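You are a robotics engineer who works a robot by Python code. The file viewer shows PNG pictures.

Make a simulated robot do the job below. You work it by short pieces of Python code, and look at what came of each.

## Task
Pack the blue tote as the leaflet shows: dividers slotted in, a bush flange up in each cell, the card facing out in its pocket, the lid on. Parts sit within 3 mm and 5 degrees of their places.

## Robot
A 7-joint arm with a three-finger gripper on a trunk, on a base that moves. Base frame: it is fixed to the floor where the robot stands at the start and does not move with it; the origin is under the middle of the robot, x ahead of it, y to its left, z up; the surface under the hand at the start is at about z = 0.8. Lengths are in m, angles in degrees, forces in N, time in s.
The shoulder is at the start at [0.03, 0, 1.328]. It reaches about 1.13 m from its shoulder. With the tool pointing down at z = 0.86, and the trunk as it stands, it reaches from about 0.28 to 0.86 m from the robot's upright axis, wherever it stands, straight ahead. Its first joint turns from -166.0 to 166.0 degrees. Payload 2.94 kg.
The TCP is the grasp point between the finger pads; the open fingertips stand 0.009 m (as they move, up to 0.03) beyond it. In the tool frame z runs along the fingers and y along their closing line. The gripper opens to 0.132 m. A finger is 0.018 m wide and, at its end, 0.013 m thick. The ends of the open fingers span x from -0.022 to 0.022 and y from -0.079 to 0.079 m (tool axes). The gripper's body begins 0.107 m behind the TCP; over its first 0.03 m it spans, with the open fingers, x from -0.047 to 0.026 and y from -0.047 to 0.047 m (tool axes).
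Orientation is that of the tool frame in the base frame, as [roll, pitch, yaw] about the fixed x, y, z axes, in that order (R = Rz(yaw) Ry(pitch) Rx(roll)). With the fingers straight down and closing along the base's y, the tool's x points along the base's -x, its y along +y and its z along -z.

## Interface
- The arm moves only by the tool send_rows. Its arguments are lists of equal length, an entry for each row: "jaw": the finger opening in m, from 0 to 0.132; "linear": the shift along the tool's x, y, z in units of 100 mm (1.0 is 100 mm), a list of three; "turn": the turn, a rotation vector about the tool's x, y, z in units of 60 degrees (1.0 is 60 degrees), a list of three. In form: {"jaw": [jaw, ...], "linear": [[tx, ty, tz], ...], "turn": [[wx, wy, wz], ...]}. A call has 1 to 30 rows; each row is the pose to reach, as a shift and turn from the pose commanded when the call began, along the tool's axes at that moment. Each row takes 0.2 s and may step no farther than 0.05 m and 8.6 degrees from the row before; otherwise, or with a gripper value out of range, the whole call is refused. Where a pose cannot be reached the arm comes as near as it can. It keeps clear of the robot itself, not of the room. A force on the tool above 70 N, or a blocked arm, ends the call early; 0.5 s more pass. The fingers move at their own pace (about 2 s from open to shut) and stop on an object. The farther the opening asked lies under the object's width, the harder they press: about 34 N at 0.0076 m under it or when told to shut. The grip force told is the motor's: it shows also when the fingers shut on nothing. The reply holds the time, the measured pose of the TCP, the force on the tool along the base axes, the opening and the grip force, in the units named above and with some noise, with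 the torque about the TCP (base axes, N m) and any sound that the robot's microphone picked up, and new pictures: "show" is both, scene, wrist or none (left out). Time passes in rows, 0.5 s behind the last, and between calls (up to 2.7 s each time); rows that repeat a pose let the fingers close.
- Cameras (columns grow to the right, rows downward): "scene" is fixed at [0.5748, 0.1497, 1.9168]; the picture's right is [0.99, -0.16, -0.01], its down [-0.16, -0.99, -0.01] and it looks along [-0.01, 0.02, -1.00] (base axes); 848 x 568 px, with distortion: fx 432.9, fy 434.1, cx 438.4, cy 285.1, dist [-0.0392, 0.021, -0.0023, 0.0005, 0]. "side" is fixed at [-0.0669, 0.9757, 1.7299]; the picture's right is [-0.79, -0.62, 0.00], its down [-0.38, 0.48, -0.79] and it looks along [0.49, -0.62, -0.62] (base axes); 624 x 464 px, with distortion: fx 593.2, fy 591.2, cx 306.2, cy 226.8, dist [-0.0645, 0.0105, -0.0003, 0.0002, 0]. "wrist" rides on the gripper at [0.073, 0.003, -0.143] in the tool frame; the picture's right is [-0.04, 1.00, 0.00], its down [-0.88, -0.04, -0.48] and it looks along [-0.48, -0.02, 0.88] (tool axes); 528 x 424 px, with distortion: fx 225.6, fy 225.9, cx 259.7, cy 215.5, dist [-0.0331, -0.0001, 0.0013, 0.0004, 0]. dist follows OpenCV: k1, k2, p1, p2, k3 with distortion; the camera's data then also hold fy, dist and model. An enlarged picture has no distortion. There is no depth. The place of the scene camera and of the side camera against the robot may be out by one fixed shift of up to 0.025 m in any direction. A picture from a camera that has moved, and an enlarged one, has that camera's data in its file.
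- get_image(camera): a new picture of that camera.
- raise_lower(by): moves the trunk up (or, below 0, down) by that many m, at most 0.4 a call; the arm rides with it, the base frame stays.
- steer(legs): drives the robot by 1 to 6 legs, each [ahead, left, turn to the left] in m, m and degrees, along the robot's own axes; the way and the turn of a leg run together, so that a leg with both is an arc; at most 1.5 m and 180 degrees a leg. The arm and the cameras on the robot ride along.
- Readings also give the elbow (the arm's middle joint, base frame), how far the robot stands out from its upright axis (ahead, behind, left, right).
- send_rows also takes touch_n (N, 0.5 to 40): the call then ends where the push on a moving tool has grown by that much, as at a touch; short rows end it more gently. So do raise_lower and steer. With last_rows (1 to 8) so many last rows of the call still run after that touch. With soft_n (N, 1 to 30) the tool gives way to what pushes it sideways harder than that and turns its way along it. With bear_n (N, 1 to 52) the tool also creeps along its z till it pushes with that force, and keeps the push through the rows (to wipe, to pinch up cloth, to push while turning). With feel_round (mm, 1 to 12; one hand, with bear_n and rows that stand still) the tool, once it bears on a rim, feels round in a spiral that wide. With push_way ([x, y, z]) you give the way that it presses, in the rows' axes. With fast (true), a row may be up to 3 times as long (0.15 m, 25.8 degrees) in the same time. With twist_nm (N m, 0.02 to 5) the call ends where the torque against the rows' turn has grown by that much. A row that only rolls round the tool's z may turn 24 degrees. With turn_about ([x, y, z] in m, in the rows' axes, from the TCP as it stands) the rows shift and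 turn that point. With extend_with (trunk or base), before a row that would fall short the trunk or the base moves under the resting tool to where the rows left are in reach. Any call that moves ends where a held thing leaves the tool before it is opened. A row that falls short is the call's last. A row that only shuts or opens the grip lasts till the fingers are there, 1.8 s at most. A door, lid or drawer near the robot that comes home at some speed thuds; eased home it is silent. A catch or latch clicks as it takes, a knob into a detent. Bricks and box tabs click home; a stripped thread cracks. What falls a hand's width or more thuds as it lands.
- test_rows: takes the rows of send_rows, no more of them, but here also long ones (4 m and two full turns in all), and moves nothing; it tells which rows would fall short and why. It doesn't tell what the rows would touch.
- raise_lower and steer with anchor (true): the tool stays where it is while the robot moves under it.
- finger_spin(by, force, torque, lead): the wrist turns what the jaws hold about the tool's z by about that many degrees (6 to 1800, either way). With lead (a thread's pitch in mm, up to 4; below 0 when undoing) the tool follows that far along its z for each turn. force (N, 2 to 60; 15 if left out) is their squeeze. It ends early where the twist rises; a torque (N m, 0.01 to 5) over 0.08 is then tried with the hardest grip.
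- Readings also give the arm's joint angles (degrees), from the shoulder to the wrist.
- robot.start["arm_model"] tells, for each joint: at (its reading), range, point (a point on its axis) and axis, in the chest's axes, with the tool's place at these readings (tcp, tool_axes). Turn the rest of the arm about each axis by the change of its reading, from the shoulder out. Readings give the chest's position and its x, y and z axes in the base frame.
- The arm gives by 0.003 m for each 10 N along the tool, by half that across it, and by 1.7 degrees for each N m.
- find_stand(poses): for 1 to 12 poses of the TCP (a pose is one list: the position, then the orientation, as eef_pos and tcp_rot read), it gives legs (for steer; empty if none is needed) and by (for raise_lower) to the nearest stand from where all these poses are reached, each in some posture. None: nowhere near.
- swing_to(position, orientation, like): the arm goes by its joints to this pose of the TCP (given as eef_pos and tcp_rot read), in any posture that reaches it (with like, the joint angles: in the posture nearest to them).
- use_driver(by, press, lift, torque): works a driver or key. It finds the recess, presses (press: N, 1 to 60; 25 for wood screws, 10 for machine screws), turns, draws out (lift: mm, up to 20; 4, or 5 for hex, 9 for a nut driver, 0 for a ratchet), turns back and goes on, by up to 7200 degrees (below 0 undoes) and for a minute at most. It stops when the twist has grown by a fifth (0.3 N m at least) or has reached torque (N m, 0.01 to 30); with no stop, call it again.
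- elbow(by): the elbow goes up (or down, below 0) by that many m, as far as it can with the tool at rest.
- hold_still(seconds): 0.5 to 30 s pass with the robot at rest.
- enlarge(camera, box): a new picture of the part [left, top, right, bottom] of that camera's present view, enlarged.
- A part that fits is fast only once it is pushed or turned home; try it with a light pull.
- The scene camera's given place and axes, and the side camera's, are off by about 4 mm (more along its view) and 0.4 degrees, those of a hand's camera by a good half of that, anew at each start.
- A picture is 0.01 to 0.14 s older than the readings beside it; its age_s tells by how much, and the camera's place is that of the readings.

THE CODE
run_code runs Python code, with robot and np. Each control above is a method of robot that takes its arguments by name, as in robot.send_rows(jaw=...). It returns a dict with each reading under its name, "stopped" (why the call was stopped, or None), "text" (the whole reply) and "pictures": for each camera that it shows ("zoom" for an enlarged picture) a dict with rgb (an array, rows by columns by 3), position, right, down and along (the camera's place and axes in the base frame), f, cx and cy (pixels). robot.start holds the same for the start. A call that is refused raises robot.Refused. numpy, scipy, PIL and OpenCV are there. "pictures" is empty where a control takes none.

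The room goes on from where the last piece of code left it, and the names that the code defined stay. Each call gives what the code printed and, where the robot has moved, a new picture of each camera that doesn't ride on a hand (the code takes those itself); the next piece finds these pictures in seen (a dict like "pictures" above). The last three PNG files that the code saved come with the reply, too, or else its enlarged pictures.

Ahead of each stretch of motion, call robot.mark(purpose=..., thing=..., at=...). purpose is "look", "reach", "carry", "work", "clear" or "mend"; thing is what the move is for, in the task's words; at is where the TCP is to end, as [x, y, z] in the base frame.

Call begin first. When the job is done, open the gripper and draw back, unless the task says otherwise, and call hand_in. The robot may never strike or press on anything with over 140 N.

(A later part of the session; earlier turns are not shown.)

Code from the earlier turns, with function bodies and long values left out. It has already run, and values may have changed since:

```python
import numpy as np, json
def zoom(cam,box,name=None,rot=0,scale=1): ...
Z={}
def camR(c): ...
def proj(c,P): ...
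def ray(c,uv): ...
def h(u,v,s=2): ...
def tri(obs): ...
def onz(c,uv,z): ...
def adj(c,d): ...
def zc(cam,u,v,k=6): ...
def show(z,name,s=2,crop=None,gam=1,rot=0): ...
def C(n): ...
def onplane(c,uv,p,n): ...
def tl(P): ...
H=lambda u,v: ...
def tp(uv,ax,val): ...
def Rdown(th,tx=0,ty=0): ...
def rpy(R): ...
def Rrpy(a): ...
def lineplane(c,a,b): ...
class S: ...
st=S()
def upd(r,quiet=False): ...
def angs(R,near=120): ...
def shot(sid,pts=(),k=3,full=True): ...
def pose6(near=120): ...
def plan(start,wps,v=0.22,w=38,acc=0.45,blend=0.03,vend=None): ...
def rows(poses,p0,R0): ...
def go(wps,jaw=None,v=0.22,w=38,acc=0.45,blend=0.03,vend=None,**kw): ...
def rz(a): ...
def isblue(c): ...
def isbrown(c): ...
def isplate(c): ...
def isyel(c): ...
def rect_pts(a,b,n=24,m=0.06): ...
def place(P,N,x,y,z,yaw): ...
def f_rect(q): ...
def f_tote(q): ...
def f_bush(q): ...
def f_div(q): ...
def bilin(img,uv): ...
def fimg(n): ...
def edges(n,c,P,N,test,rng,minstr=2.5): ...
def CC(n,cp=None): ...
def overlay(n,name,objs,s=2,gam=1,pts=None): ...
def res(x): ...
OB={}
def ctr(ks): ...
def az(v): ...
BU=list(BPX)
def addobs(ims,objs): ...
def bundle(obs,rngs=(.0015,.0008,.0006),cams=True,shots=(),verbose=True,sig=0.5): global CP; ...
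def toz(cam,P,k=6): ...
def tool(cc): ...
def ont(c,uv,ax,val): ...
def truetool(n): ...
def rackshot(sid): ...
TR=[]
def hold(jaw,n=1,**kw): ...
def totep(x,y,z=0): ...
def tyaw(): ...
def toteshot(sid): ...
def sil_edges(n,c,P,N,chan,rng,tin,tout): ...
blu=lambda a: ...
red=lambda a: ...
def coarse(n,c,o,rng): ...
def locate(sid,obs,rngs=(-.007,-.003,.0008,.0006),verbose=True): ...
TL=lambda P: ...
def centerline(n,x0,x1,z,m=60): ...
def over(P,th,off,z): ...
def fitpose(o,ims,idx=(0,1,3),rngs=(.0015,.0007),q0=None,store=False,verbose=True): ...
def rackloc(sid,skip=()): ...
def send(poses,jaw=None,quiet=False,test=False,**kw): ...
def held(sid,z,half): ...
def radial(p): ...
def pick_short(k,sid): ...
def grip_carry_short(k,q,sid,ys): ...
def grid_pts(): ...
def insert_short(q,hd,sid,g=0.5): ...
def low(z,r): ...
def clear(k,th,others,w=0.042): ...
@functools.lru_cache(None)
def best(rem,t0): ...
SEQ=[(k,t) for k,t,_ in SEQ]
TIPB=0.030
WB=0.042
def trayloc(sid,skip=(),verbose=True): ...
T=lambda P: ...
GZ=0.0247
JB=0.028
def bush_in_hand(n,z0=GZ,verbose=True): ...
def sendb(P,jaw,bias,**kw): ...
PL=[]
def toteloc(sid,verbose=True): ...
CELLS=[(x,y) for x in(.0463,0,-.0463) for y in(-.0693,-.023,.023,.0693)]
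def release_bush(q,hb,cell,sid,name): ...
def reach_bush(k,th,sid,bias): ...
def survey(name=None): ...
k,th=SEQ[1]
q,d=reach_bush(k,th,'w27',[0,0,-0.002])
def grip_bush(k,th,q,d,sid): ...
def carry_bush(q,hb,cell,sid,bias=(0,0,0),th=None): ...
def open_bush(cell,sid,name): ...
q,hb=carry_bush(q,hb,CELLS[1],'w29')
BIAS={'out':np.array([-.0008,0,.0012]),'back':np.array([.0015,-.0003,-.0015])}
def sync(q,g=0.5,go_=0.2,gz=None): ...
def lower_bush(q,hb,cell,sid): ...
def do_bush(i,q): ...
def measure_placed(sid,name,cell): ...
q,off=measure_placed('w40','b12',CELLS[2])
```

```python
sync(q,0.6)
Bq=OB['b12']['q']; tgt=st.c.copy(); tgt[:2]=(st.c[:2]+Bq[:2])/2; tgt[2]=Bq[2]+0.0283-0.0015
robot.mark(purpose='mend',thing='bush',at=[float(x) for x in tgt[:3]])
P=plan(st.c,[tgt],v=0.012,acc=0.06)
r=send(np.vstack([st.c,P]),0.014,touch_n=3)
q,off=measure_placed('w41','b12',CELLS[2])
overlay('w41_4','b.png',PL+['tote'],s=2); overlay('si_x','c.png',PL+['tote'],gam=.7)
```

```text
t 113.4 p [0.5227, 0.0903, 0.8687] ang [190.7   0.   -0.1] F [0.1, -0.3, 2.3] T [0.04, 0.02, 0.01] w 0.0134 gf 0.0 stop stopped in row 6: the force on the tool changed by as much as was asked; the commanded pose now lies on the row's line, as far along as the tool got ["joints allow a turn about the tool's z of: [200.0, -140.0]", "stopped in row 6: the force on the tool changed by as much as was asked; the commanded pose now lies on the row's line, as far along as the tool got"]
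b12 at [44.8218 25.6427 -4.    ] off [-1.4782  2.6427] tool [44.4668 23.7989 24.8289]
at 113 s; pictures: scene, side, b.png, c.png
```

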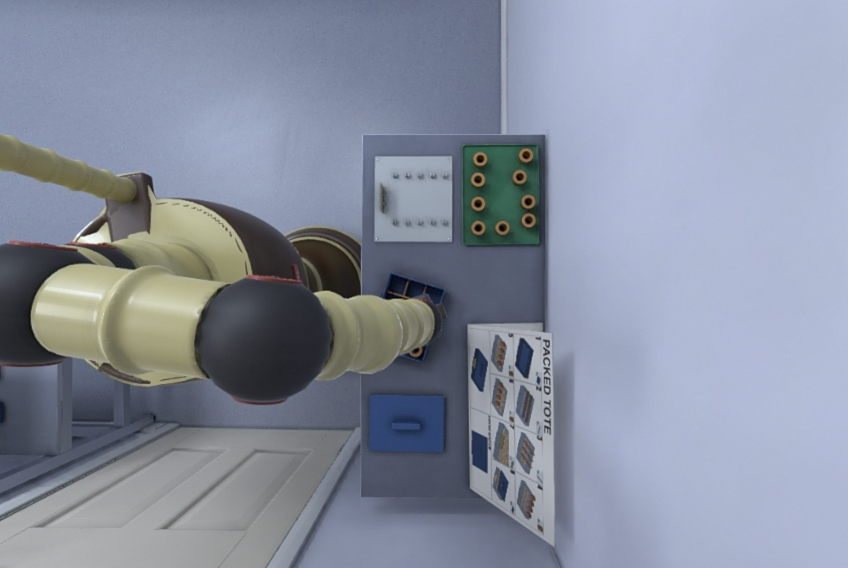

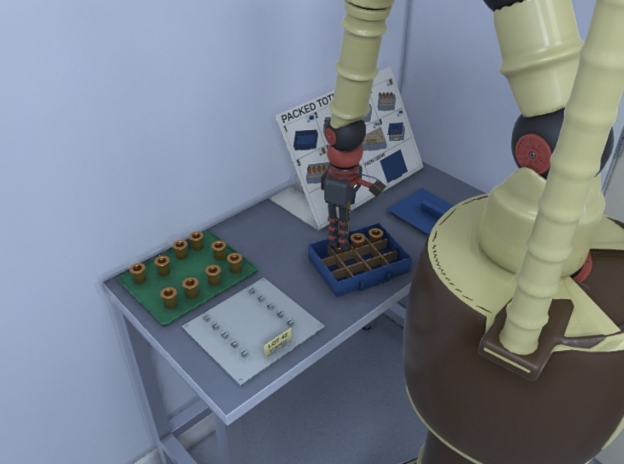

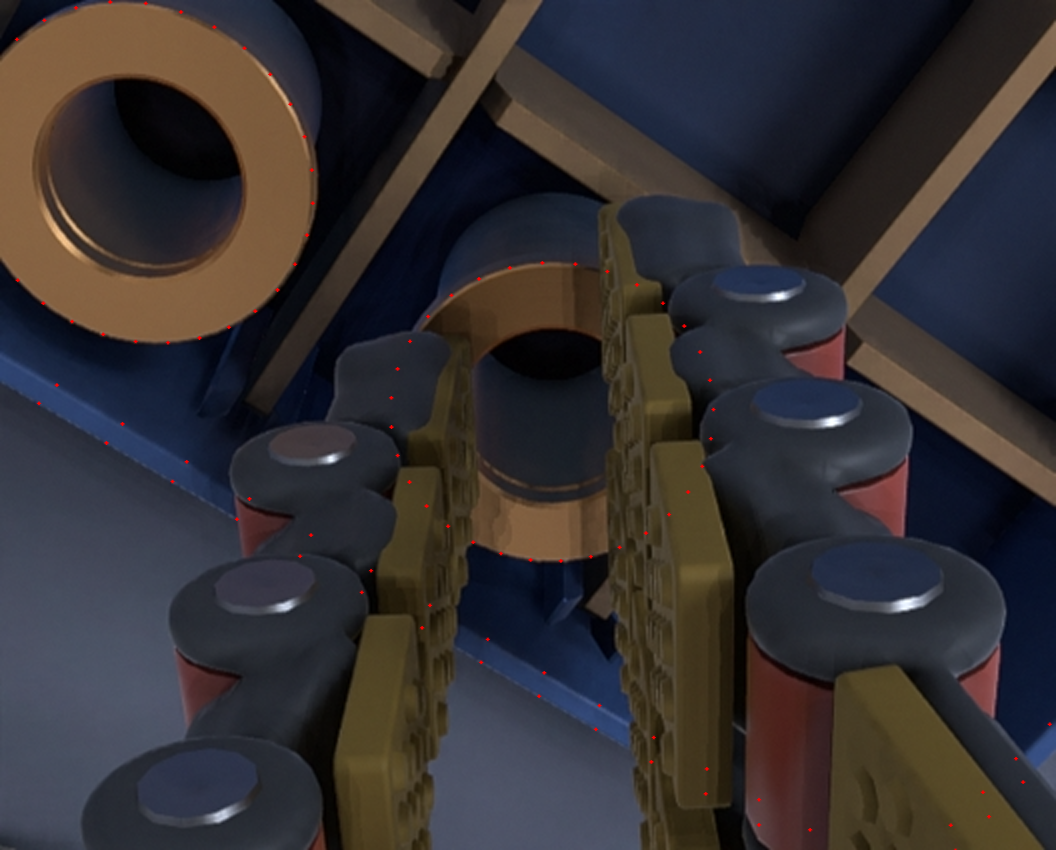

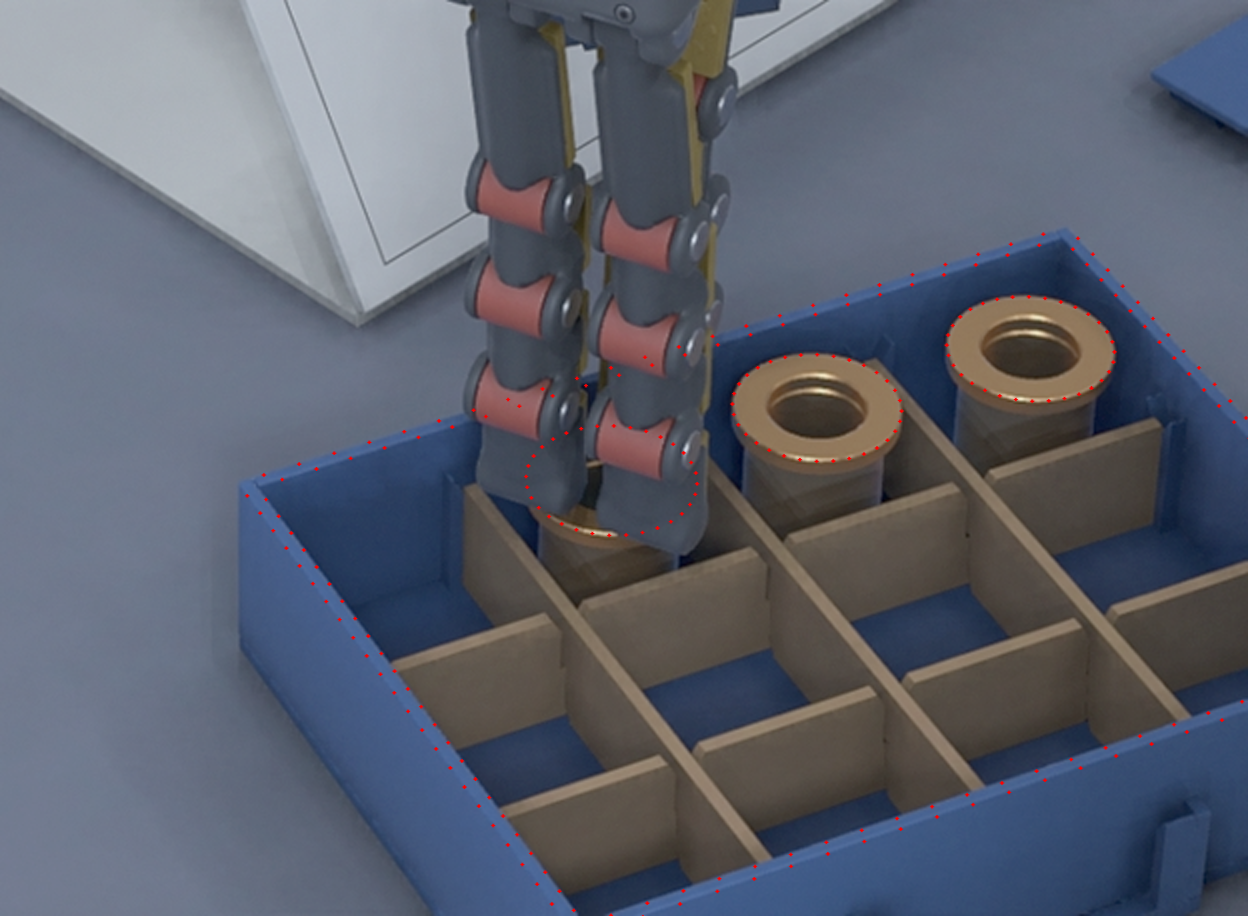

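```python
def drag(off,extra=0.0005):
    d=rz(tyaw())@np.r_[-off/1000,0]; d*=1+extra/np.linalg.norm(d)
    P=np.array([st.c+np.r_[d*f,0,0,0] for f in(0,.2,.45,.7,.9,1)])
    robot.mark(purpose='mend',thing='bush',at=[float(x) for x in P[-1][:3]])
    return send(P,None,bear_n=4)
drag(off)
q,off=measure_placed('w42','b12',CELLS[2]); fitpose('tote',['si_x'])
overlay('w42_4','b.png',PL+['tote'],s=2); overlay('si_x','c.png',PL+['tote'],gam=.7)
```

```text
t 115.0 p [0.5222, 0.0864, 0.8692] ang [190.7   0.   -0.2] F [-0.1, 2.5, 4.5] T [0.15, 0.03, -0.03] w 0.0134 gf 0.6 stop None ["joints allow a turn about the tool's z of: [200.0, -140.0]"]
Traceback (most recent call last):
  File "code51", line 8, in <module>
    q,off=measure_placed('w42','b12',CELLS[2]); fitpose('tote',['si_x'])
          ~~~~~~~~~~~~~~^^^^^^^^^^^^^^^^^^^^^^
  File "code49", line 5, in measure_placed
    qq=fitpose(name,[sid+'_4',sid+'_3','si_x'],idx=(0,1),rngs=(.0025,.001,.0006),verbose=False,q0=np.r_[OB[name]['q'][:2],OB['tote']['q'][2]-.004,.0169]); OB[name]['q']=qq
  File "code26", line 12, in fitpose
    s=least_squares(fun,q[idx],loss='cauchy',x_scale=[1e-3 if j!=3 else 1 for j in idx]); q[idx]=s.x
  File "code26", line 11, in fun
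    return np.concatenate([np.sum((proj(c,P[i])-e)*nn,1) for c,i,e,nn in M])/0.4
           ~~~~~~~~~~~~~~^^^^^^^^^^^^^^^^^^^^^^^^^^^^^^^^^^^^^^^^^^^^^^^^^^^
ValueError: need at least one array to concatenate
at 115 s; pictures: scene, side, 428_zoom.png, 429_zoom.png, 430_zoom.png
```

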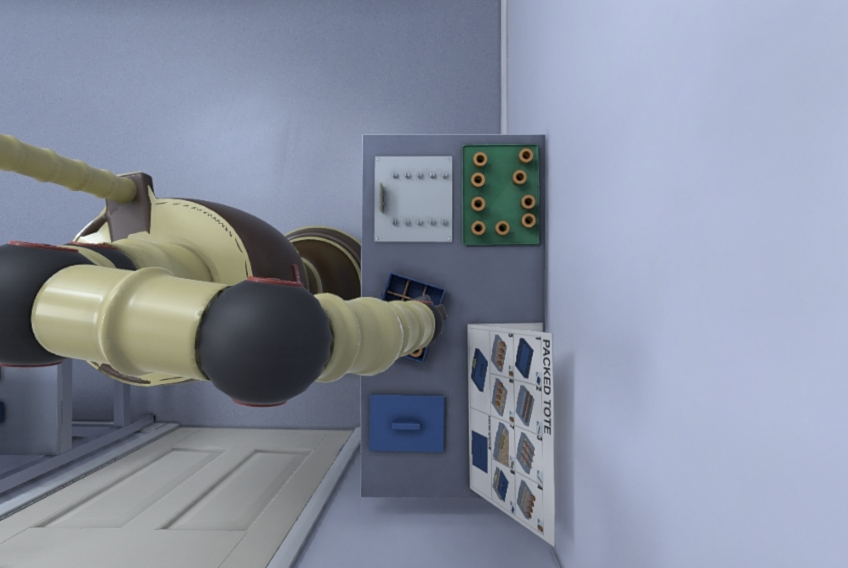

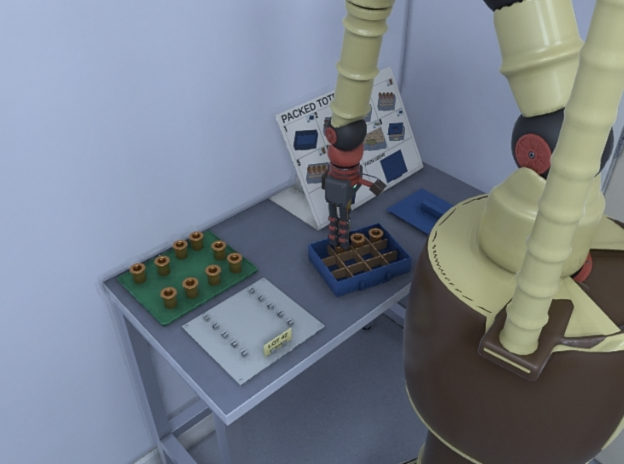

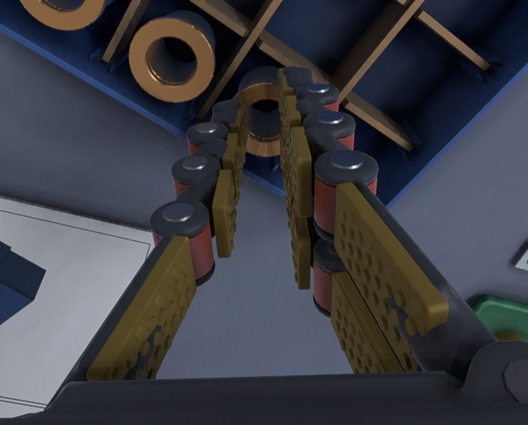

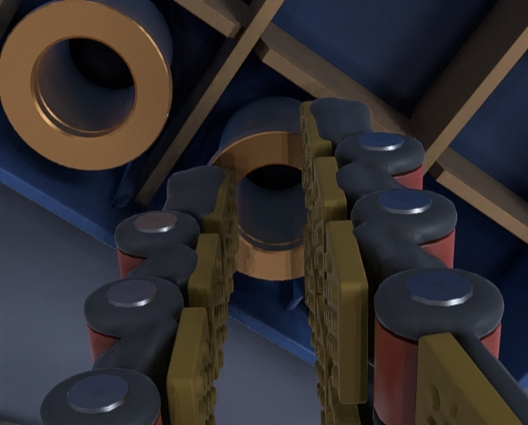

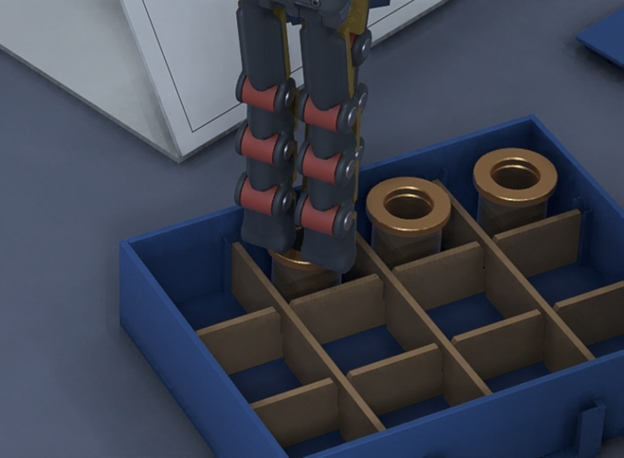

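```python
def measure_placed(sid,name,cell,new=True):
    PLs=list(PL); PL[:]=[o for o in PL if o!=name]
    if new: q=toteloc(sid,verbose=False); Z['si_x']=toz('side',totep(*cell,0),6)
    else: p,R=truetool(sid+'_4'); q=np.r_[p,angs(R,st.c[3])]
    PL[:]=PLs; t0=OB[name]['test']; OB[name]['test']=lambda a:(a[:,0]>a[:,2]*1.4)&(a[:,0]>a[:,1]*1.25)
    qq=fitpose(name,[sid+'_4','si_x'],idx=(0,1),rngs=(.003,.0012,.0006),verbose=True,q0=np.r_[totep(*cell,-.004),.0169]); OB[name]['q']=qq; OB[name]['test']=t0
    l=TL(qq[:3]); print(name,'at',l,'off',l[:2]-np.array(cell)*1000,'tool',TL(q[:3])); return q,l[:2]-np.array(cell)*1000
q,off=measure_placed('w42','b12',CELLS[2],new=False); fitpose('tote',['si_x'])
def body(name):
    t=np.linspace(0,2*np.pi,36); b=OB[name]['q']; return list(np.c_[b[0]+.0139*np.cos(t),b[1]+.0139*np.sin(t),b[2]-.0355+0*t])
overlay('w42_4','b.png',PL+['tote'],s=2,gam=.6,pts=body('b12')+body('b11')); overlay('si_x','c.png',PL+['tote'],gam=.7)
```

```text
b12 n 17 med 0.14 q [0.5236 0.0911 0.8394 0.0169] delta [ 0.0006 -0.0025]
b12 at [46.4479 23.6845 -4.    ] off [0.1479 0.6845] tool [46.2201 21.6629 24.8751]
tote n 135 med 0.22 q [  0.4716   0.0907   0.8434 -26.7112   0.0718   0.0946   0.0028] delta [ 0.0002 -0.0001  0.0232]
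at 115 s; pictures: b.png, c.png
```

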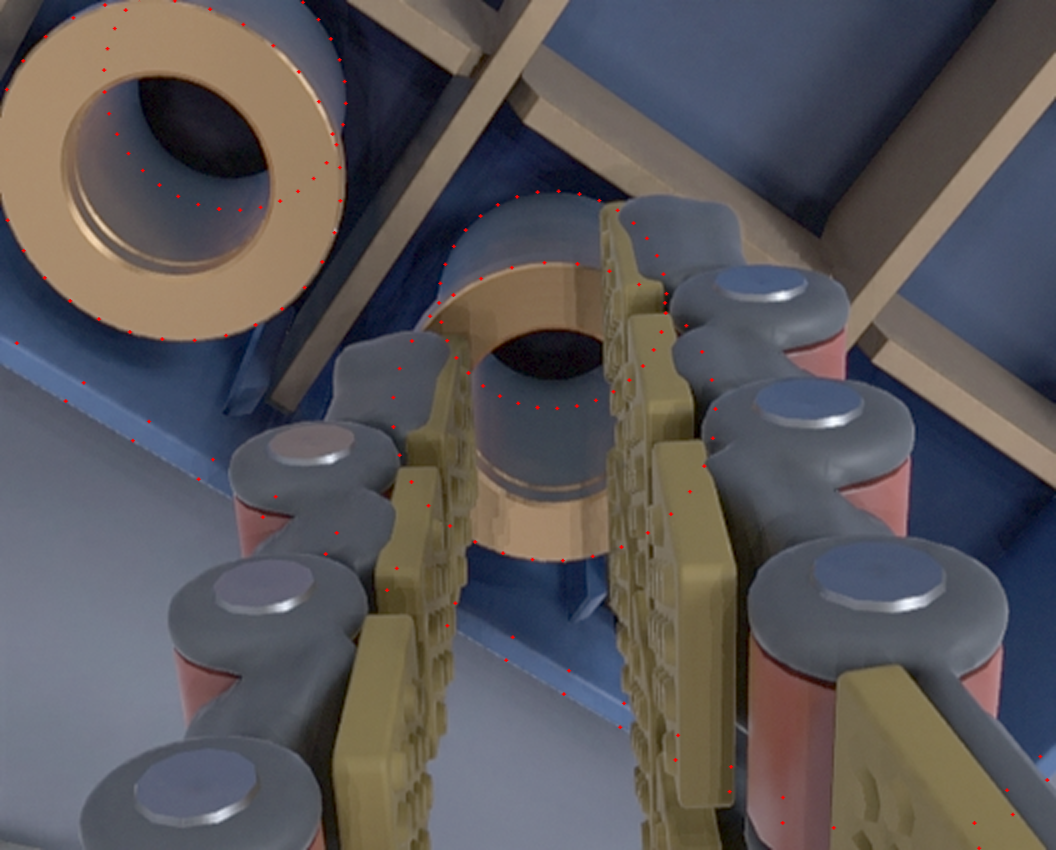

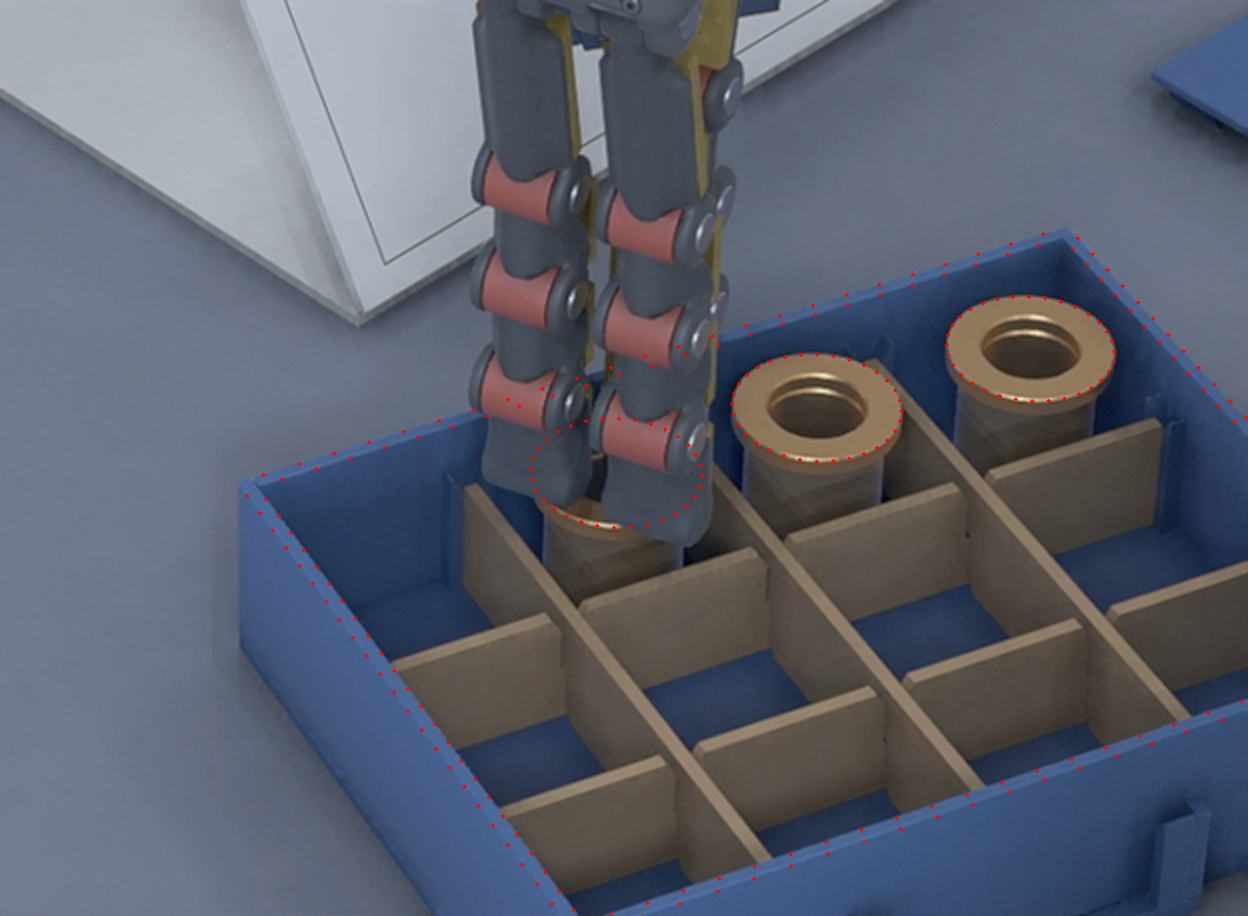

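```python
st.c[:3]=q[:3]+[0,-0.0007,-0.0012]
PLAN={3:('b13',150,(.0463,.0693),150,'rim'),4:('b03',170,(0,-.023),153,'down'),5:('b02',170,(0,.023),198,'down'),6:('b01',85,(0,-.0693),78,'low'),7:('b00',80,(0,.0693),48,'low'),
      8:('b21',85,(-.0463,-.023),138,'down'),9:('b20',80,(-.0463,.023),138,'low'),10:('b22',80,(-.0463,-.0693),80,'rim'),11:('b23',80,(-.0463,.0693),80,'rim')}
CELLS=CELLS[:3]+[PLAN[i][2] for i in range(3,12)]
rem=list(BU)
for i in range(3,12):
    k=PLAN[i][0]; rem.remove(k); print(k,round(clear(k,PLAN[i][1],rem),1),end='; ')
def reach_bush(k,th,sid,bias):
    B=OB[k]['q']; tgt=np.r_[B[:2],B[2]+GZ-0.0004,th,0,0]
    up=st.c.copy(); up[2]=0.905; mid=tgt.copy(); mid[2]=0.905
    robot.mark(purpose='reach',thing='bush',at=[float(x) for x in tgt[:3]])
    P=plan(st.c,[up,mid,tgt],blend=[(0.02,0.06),(0.06,0.022)],acc=0.35,vend=0.10,w=41)
    sendb(P,[st.jaw]*2+[WB]*(len(P)-2),bias,quiet=True)
    q=trayloc(sid,verbose=False); d=(B[:3]-q[:3])@Rdown(*q[3:])*1000; print(k,'in tool',d,'err',(q-st.c)*[1e3,1e3,1e3,1,1,1],st.r['stopped'])
    return q,d
def grip_bush(k,th,q,d,sid):
    B=OB[k]['q']
    for it in range(2):
        if abs(d[0])<1.4 and abs(d[1])<1.8 and 22<d[2]<25.6: break
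        sync(q,0.5,gz=0.85); tgt=np.r_[B[:2],B[2]+GZ-0.0005,th,0,0]
        send(plan(st.c,[tgt],v=0.03,acc=0.08),WB,quiet=True)
        q=trayloc(sid+'a',verbose=False); d=(B[:3]-q[:3])@Rdown(*q[3:])*1000; print(k,'in tool',d)
    hold(JB,quiet=True)
    if st.r['grip_force']<12: hold(JB,quiet=True)
    q=trayloc(sid+'b',skip=[k],verbose=False); hb=bush_in_hand(sid+'b_3',d[2]/1000); print('w',st.r['grip_width'],'gf',st.r['grip_force'])
    assert 0.031<st.r['grip_width']<0.035 and st.r['grip_force']>12 and hb[2]<0.0262
    BU.remove(k); return q,hb
def lower_bush(q,hb,cell,sid,mode):
    zr=OB['tote']['q'][2]; z={'rim':zr+TIPB+0.0014,'low':zr-0.004+TIPB+0.0016,'down':zr-0.004+hb[2]-0.0006}[mode]
    for it in range(3):
        sync(q,0.45 if it==0 else 0.6,gz=0.7); tgt=over(totep(*cell),st.c[3],hb[:2],z)
        robot.mark(purpose='carry',thing='bush',at=[float(x) for x in tgt[:3]])
        kw=dict(touch_n=4) if mode=='down' else {}
        send(plan(st.c,[tgt],v=0.024,acc=0.08),JB,quiet=True,**kw)
        q=toteloc(sid,verbose=False); l=TL(q[:3]+Rdown(*q[3:])@hb); off=l[:2]-np.array(cell)*1000; print('before opening',l,'off',off,'tips',round(TL(q[:3])[2]-30,2),'F',st.r['force'],bool(st.r['stopped']))
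        if np.linalg.norm(off)<(1.6 if mode=='down' else 1.3) and q[2]<z+0.002: break
    return q
def do_bush(i,q,dosync=True):
    k,th,cell,th2,mode=PLAN[i]; s=f'w{100+i}'
    if dosync: sync(q,0.6)
    q,d=reach_bush(k,th,s+'r',BIAS['out']); BIAS['out']+=0.35*(q-st.c)[:3]
    survey()
    assert abs(d[1])<3.2 and abs(d[0])<3.5 and not st.r['stopped']
    q,hb=grip_bush(k,th,q,d,s+'g')
    q,hb=carry_bush(q,hb,cell,s+'c',BIAS['back'],th2); BIAS['back']+=0.35*(q-st.c)[:3]
    assert not st.r['stopped'] and hb[2]<0.0265
    q=lower_bush(q,hb,cell,s+'l',mode)
    q,off=open_bush(cell,s+'o',k)
    overlay(s+'o_4','b.png',PL+['tote'],s=1.5)
    return q,off
q,off=do_bush(3,q,False)
```

```text
b13 15.1; b03 8.9; b02 8.8; b01 13.3; b00 50.6; b21 13.1; b20 77.0; b22 13.7; b23 1000; b13 in tool [ 1.3618  0.5765 23.3746] err [ 0.8205 -1.1557 -0.9216 -0.1567 -0.026  -0.176 ] None
tote n 384 med 0.17 q [  0.4715   0.0908   0.8434 -26.7394   0.0718   0.0946   0.0028] delta [ 0.    -0.    -0.005]
   b10 off [-1.62 -0.85] 1.83 z -3.93
   b11 off [0.63 1.03] 1.21 z -3.92
   b12 off [0.2 0.6] 0.64 z -3.84
bush in hand [ 1.2588  0.1739 23.2657] n 48 med 0.14
w 0.0333 gf 19.1
bush in hand [ 1.3381  0.2037 23.0097] n 47 med 0.18
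bush in tote [45.26   67.7448 12.7909] err [-1.5859 -0.9477  0.8025 -0.1947  0.0807 -0.0707] None
before opening [45.4267 68.6649  7.8123] off [-0.8733 -0.6351] tips 0.82 F [0.4, 0.7, -0.9] False
bush landed [44.0788 73.1419 -4.0623] off [-2.2212  3.8419] in tool [ 2.8407  4.3494 35.4409] []
at 126 s; pictures: scene, side, b.png
```

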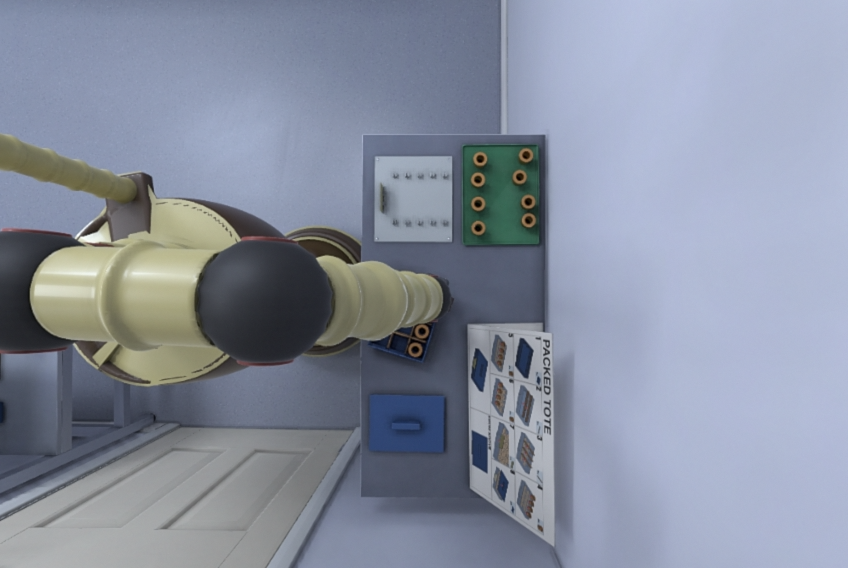

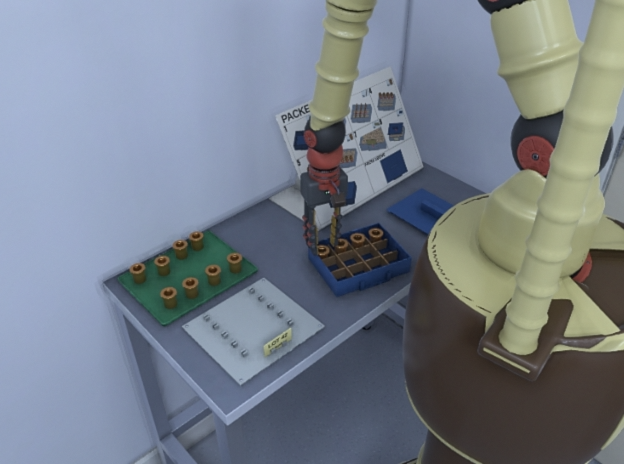

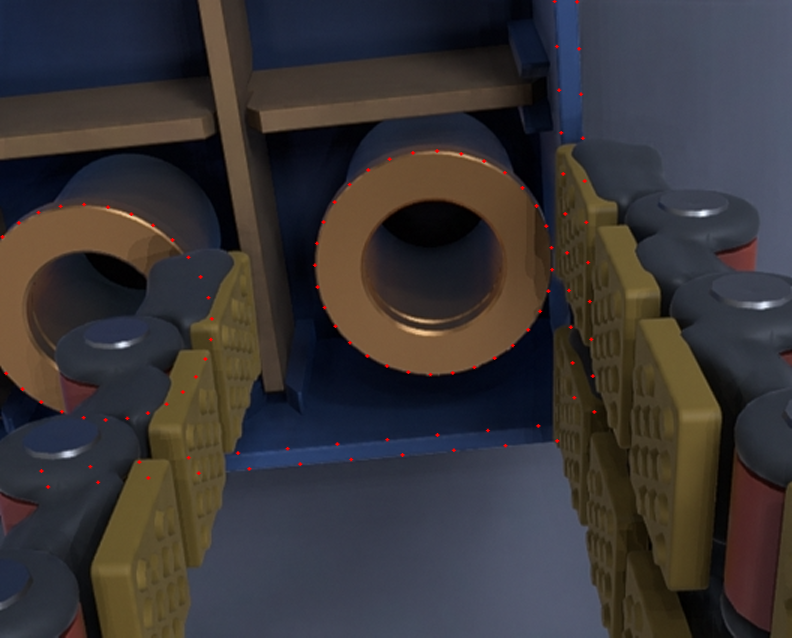

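```python
def wall_clear(c,w):
    """least gap (mm) between the fingertips and the tote's walls, for hand pose c and opening w"""
    R=Rdown(c[3]); pts=[(x,y) for x in(-.0095,.0095) for y in(-w/2,-w/2-.013)]+[(x,y) for x in(-.0225,.0225) for y in(w/2,w/2+.013)]
    L=np.array([TL(c[:3]+R@[x,y,0]) for x,y in pts]); return min(68.7-np.abs(L[:,0]).max(),91.7-np.abs(L[:,1]).max())
def nudge(name,cell,q,off,sid,w=0.008):
    sync(q,0.6); Bq=OB[name]['q']; d=rz(tyaw())@np.r_[-off/1000,0]; best=None
    for dx in np.arange(-6,6.1,.5):
        for dy in np.arange(-6,6.1,.5):
            c=st.c.copy(); c[:2]=(Bq[:3]+rz(tyaw())@[dx/1000,dy/1000,0])[:2]; e=c.copy(); e[:3]+=d*1.15
            m=min(wall_clear(c,w),wall_clear(e,w))
            if m>1.6 and(best is None or np.hypot(dx,dy)<best[0]): best=(np.hypot(dx,dy),c,m,dx,dy)
    print('nudge offset',best[3:],'wall gap',best[2])
    a=best[1].copy(); tip=0.030-0.059+np.sqrt(.059**2-(.021-w/2)**2); b=a.copy(); b[2]=Bq[2]+tip-0.0012
    robot.mark(purpose='mend',thing='bush',at=[float(x) for x in b[:3]])
    P1=plan(st.c,[a],v=0.015,acc=0.06); P2=plan(a,[b],v=0.012,acc=0.06)
    r=send(np.vstack([P1,a,P2]),w,touch_n=3,quiet=True); print('touch',bool(r['stopped']),r['force'])
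    q,off=measure_placed(sid+'a',name,cell)
    return q,off
q,off=nudge('b13',CELLS[3],q,off,'w43')
print('wall gap',wall_clear(q,0.008))
overlay('w43a_4','b.png',PL+['tote'],s=2,gam=.7); overlay('si_x','c.png',PL+['tote'],gam=.7)
```

```text
nudge offset (np.float64(-3.0), np.float64(-1.5)) wall gap 1.6175336242601475
touch True [-0.1, 0.0, -0.1]
b13 n 7 med 0.34 q [0.5442 0.1365 0.8394 0.0169] delta [0.0005 0.0002]
b13 at [44.4074 73.5436 -4.    ] off [-1.8926  4.2436] tool [40.8831 71.2418 24.2808]
wall gap 2.139101710599931
at 129 s; pictures: scene, side, b.png, c.png
```

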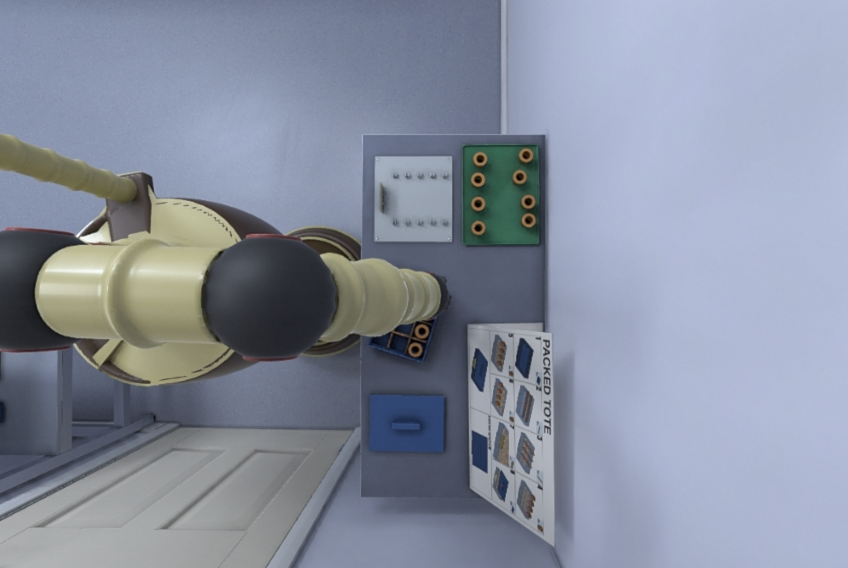

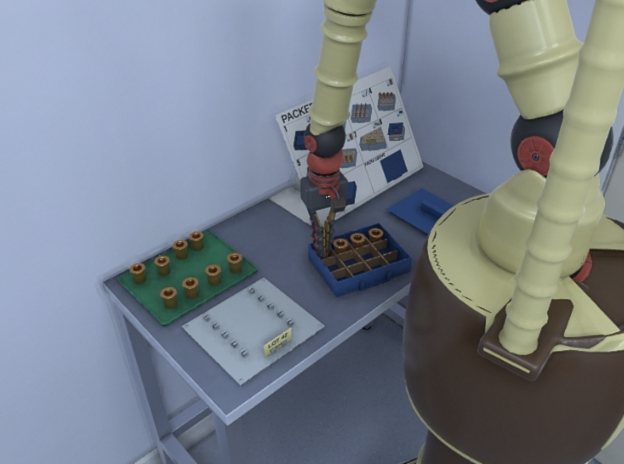

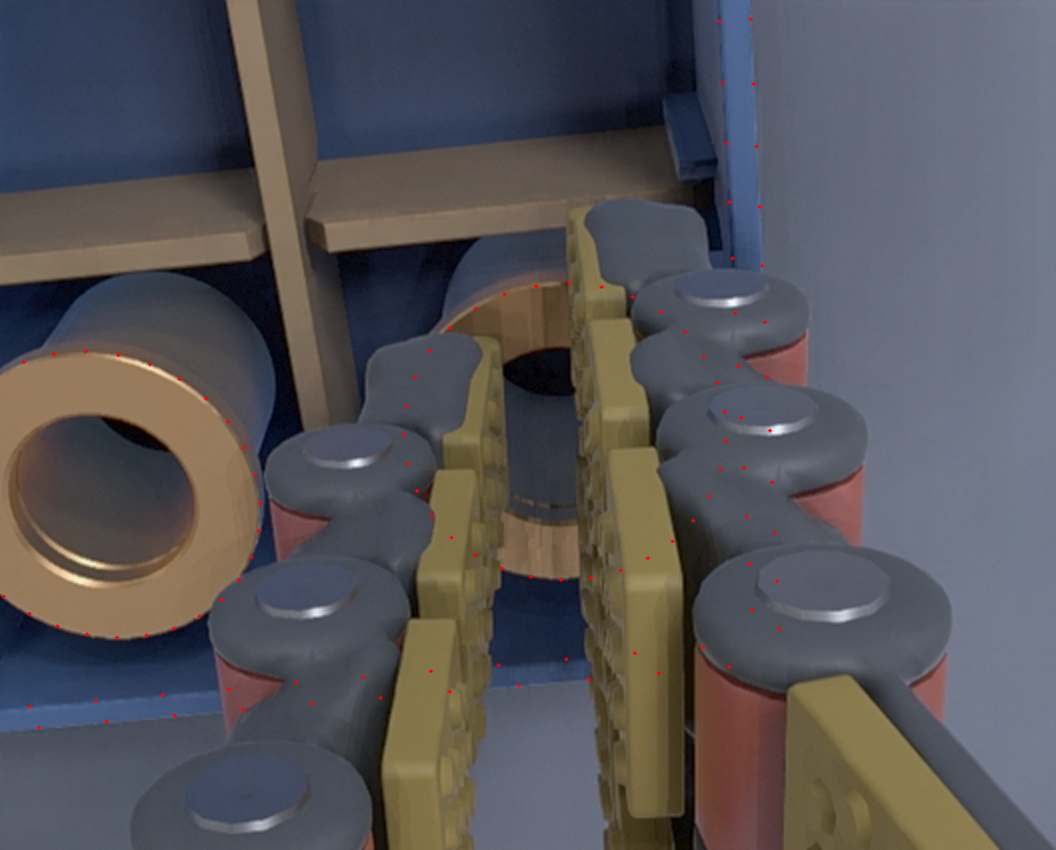

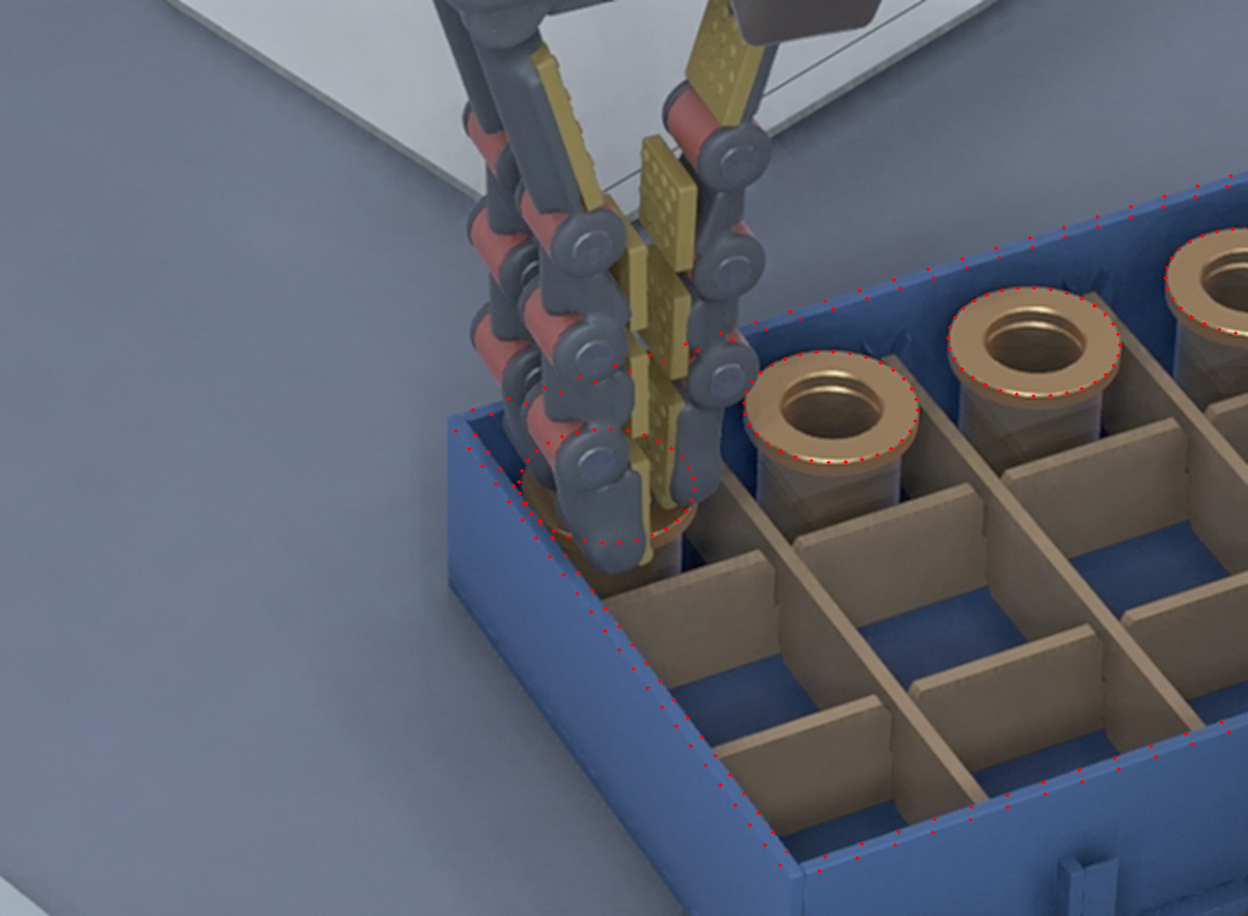

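```python
def drag(off,extra=0.0008):
    d=rz(tyaw())@np.r_[-np.array(off)/1000,0]; d*=1+extra/np.linalg.norm(d)
    P=np.array([st.c+np.r_[d*f,0,0,0] for f in(0,0,.2,.45,.7,.9,1)])
    robot.mark(purpose='mend',thing='bush',at=[float(x) for x in P[-1][:3]])
    return send(P,None,bear_n=4)
drag([-1.9,3.9])
q,off=measure_placed('w44','b13',CELLS[3]); fitpose('tote',['si_x']); print(wall_clear(q,.008))
overlay('w44_4','b.png',PL+['tote'],s=2,gam=.6,pts=body('b13')); overlay('si_x','c.png',PL+['tote'],gam=.7)
```

```text
t 130.7 p [0.5387, 0.1301, 0.8673] ang [150.2  -0.    0. ] F [-0.8, 1.6, 4.2] T [0.08, -0.02, 0.03] w 0.0073 gf 0.2 stop None ["joints allow a turn about the tool's z of: [150.0, -190.0]"]
b13 n 13 med 0.45 q [0.5441 0.1321 0.8394 0.0169] delta [-0.0001 -0.0044]
b13 at [46.2737 69.5322 -4.    ] off [-0.0263  0.2322] tool [42.8149 66.7339 23.9368]
tote n 104 med 0.14 q [  0.4714   0.0906   0.8434 -26.816    0.0718   0.0946   0.0028] delta [-0.     -0.0002 -0.0766]
2.3940181666591656
at 131 s; pictures: scene, side, b.png, c.png
```

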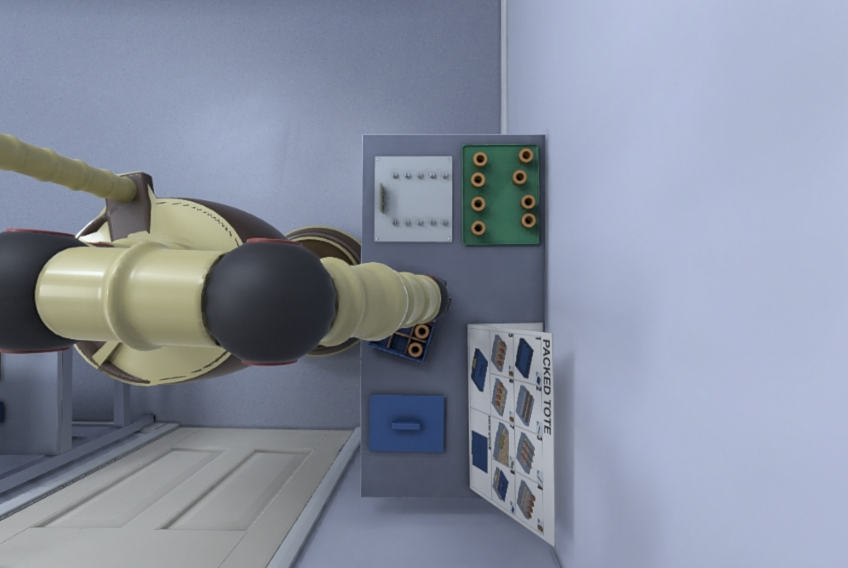

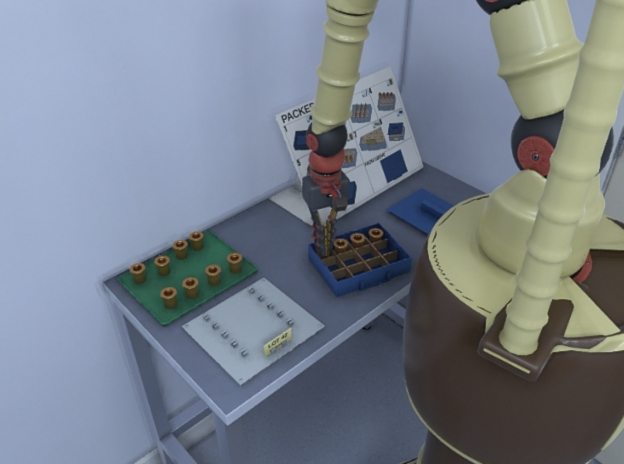

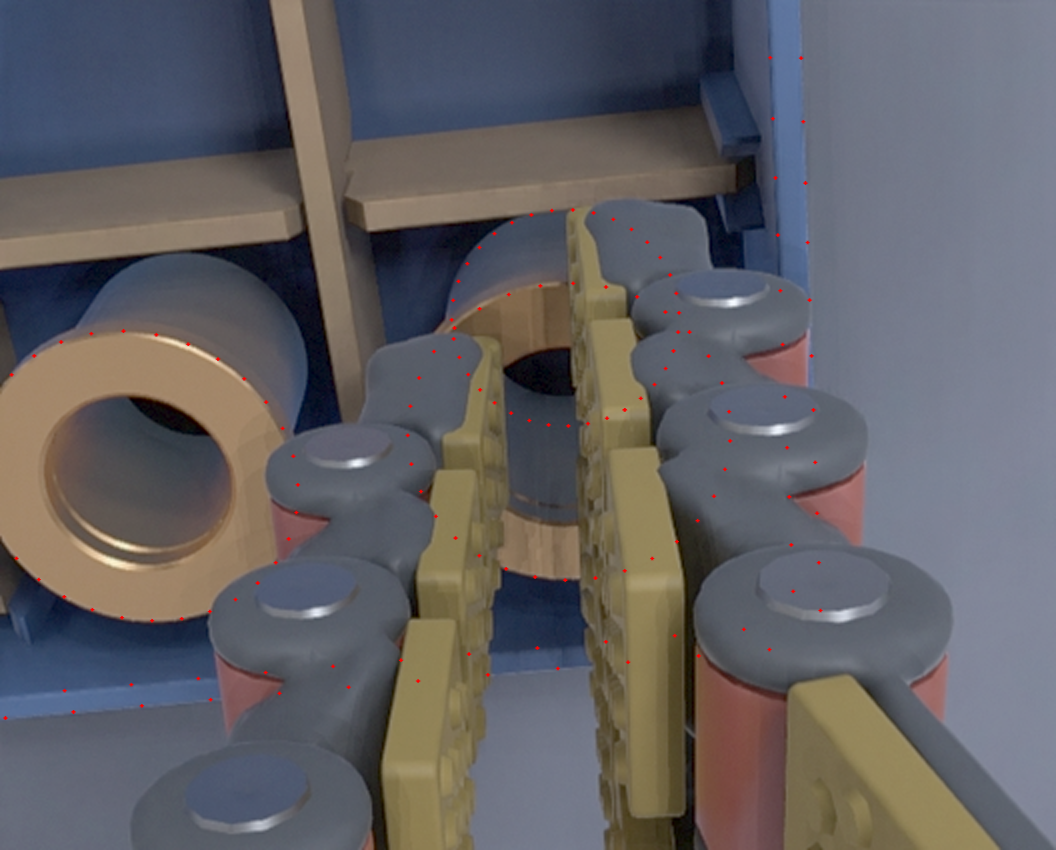

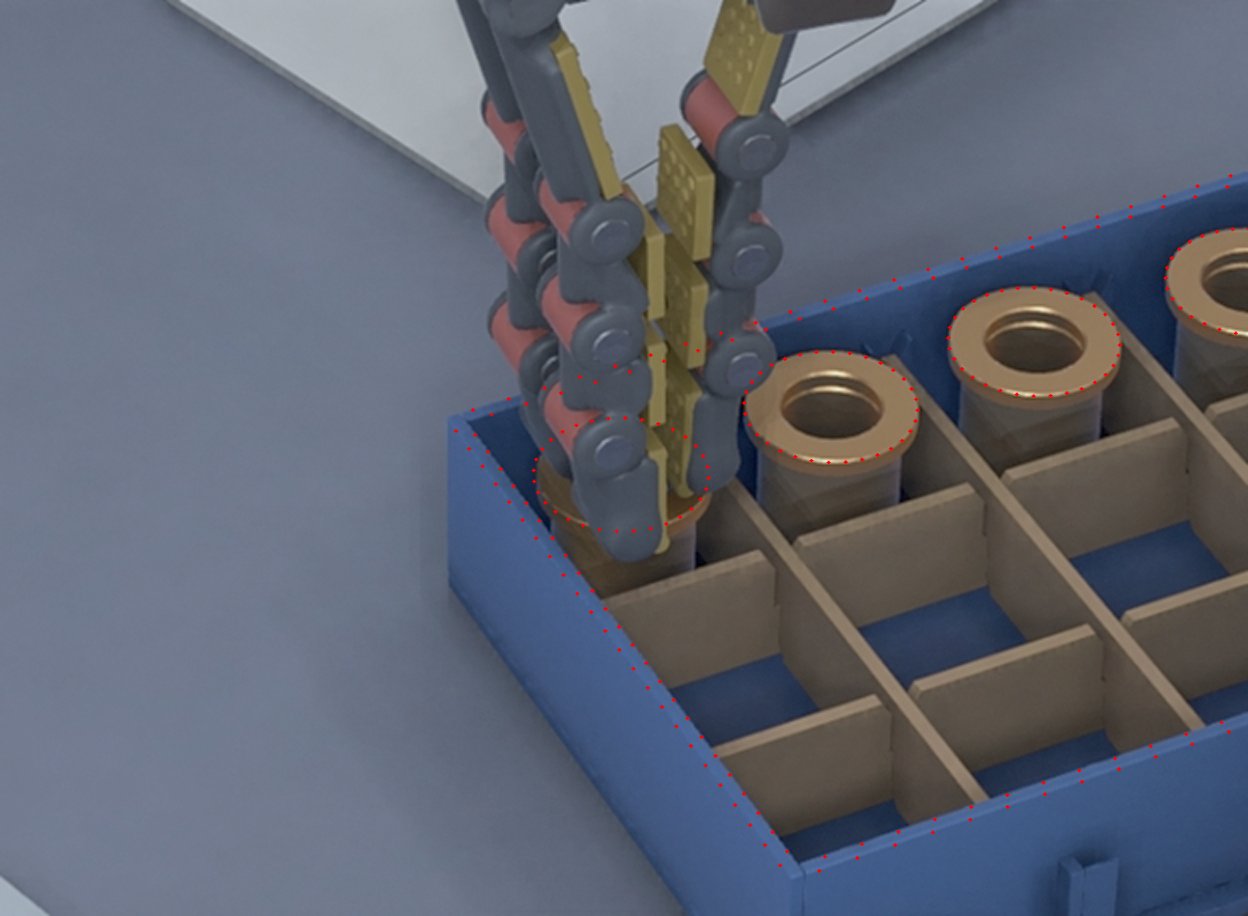

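```python
st.c[:3]=q[:3]+[0.0002,-0.0005,-0.0012]
q,off=do_bush(4,q,False)
```

```text
b03 in tool [ 0.5363 -3.3241 24.5815] err [ 0.8859  3.3116  0.2731  0.1895  0.2099 -0.5309] None
tote n 384 med 0.17 q [  0.4715   0.0908   0.8434 -26.7458   0.0718   0.0946   0.0028] delta [-0.     -0.     -0.0064]
   b10 off [-1.63 -0.85] 1.83 z -3.98
   b11 off [0.62 1.03] 1.21 z -3.94
   b12 off [0.21 0.6 ] 0.63 z -3.83
   b13 off [-0.29 -0.32] 0.43 z -3.73
Traceback (most recent call last):
  File "code56", line 3, in <module>
    q,off=do_bush(4,q,False)
          ~~~~~~~^^^^^^^^^^^
  File "code53", line 44, in do_bush
    assert abs(d[1])<3.2 and abs(d[0])<3.5 and not st.r['stopped']
           ^^^^^^^^^^^^^^^^^^^^^^^^^^^^^^^^^^^^^^^^^^^^^^^^^^^^^^^
AssertionError
at 133 s; pictures: scene, side, 491_zoom.png, 492_zoom.png, 493_zoom.png
```

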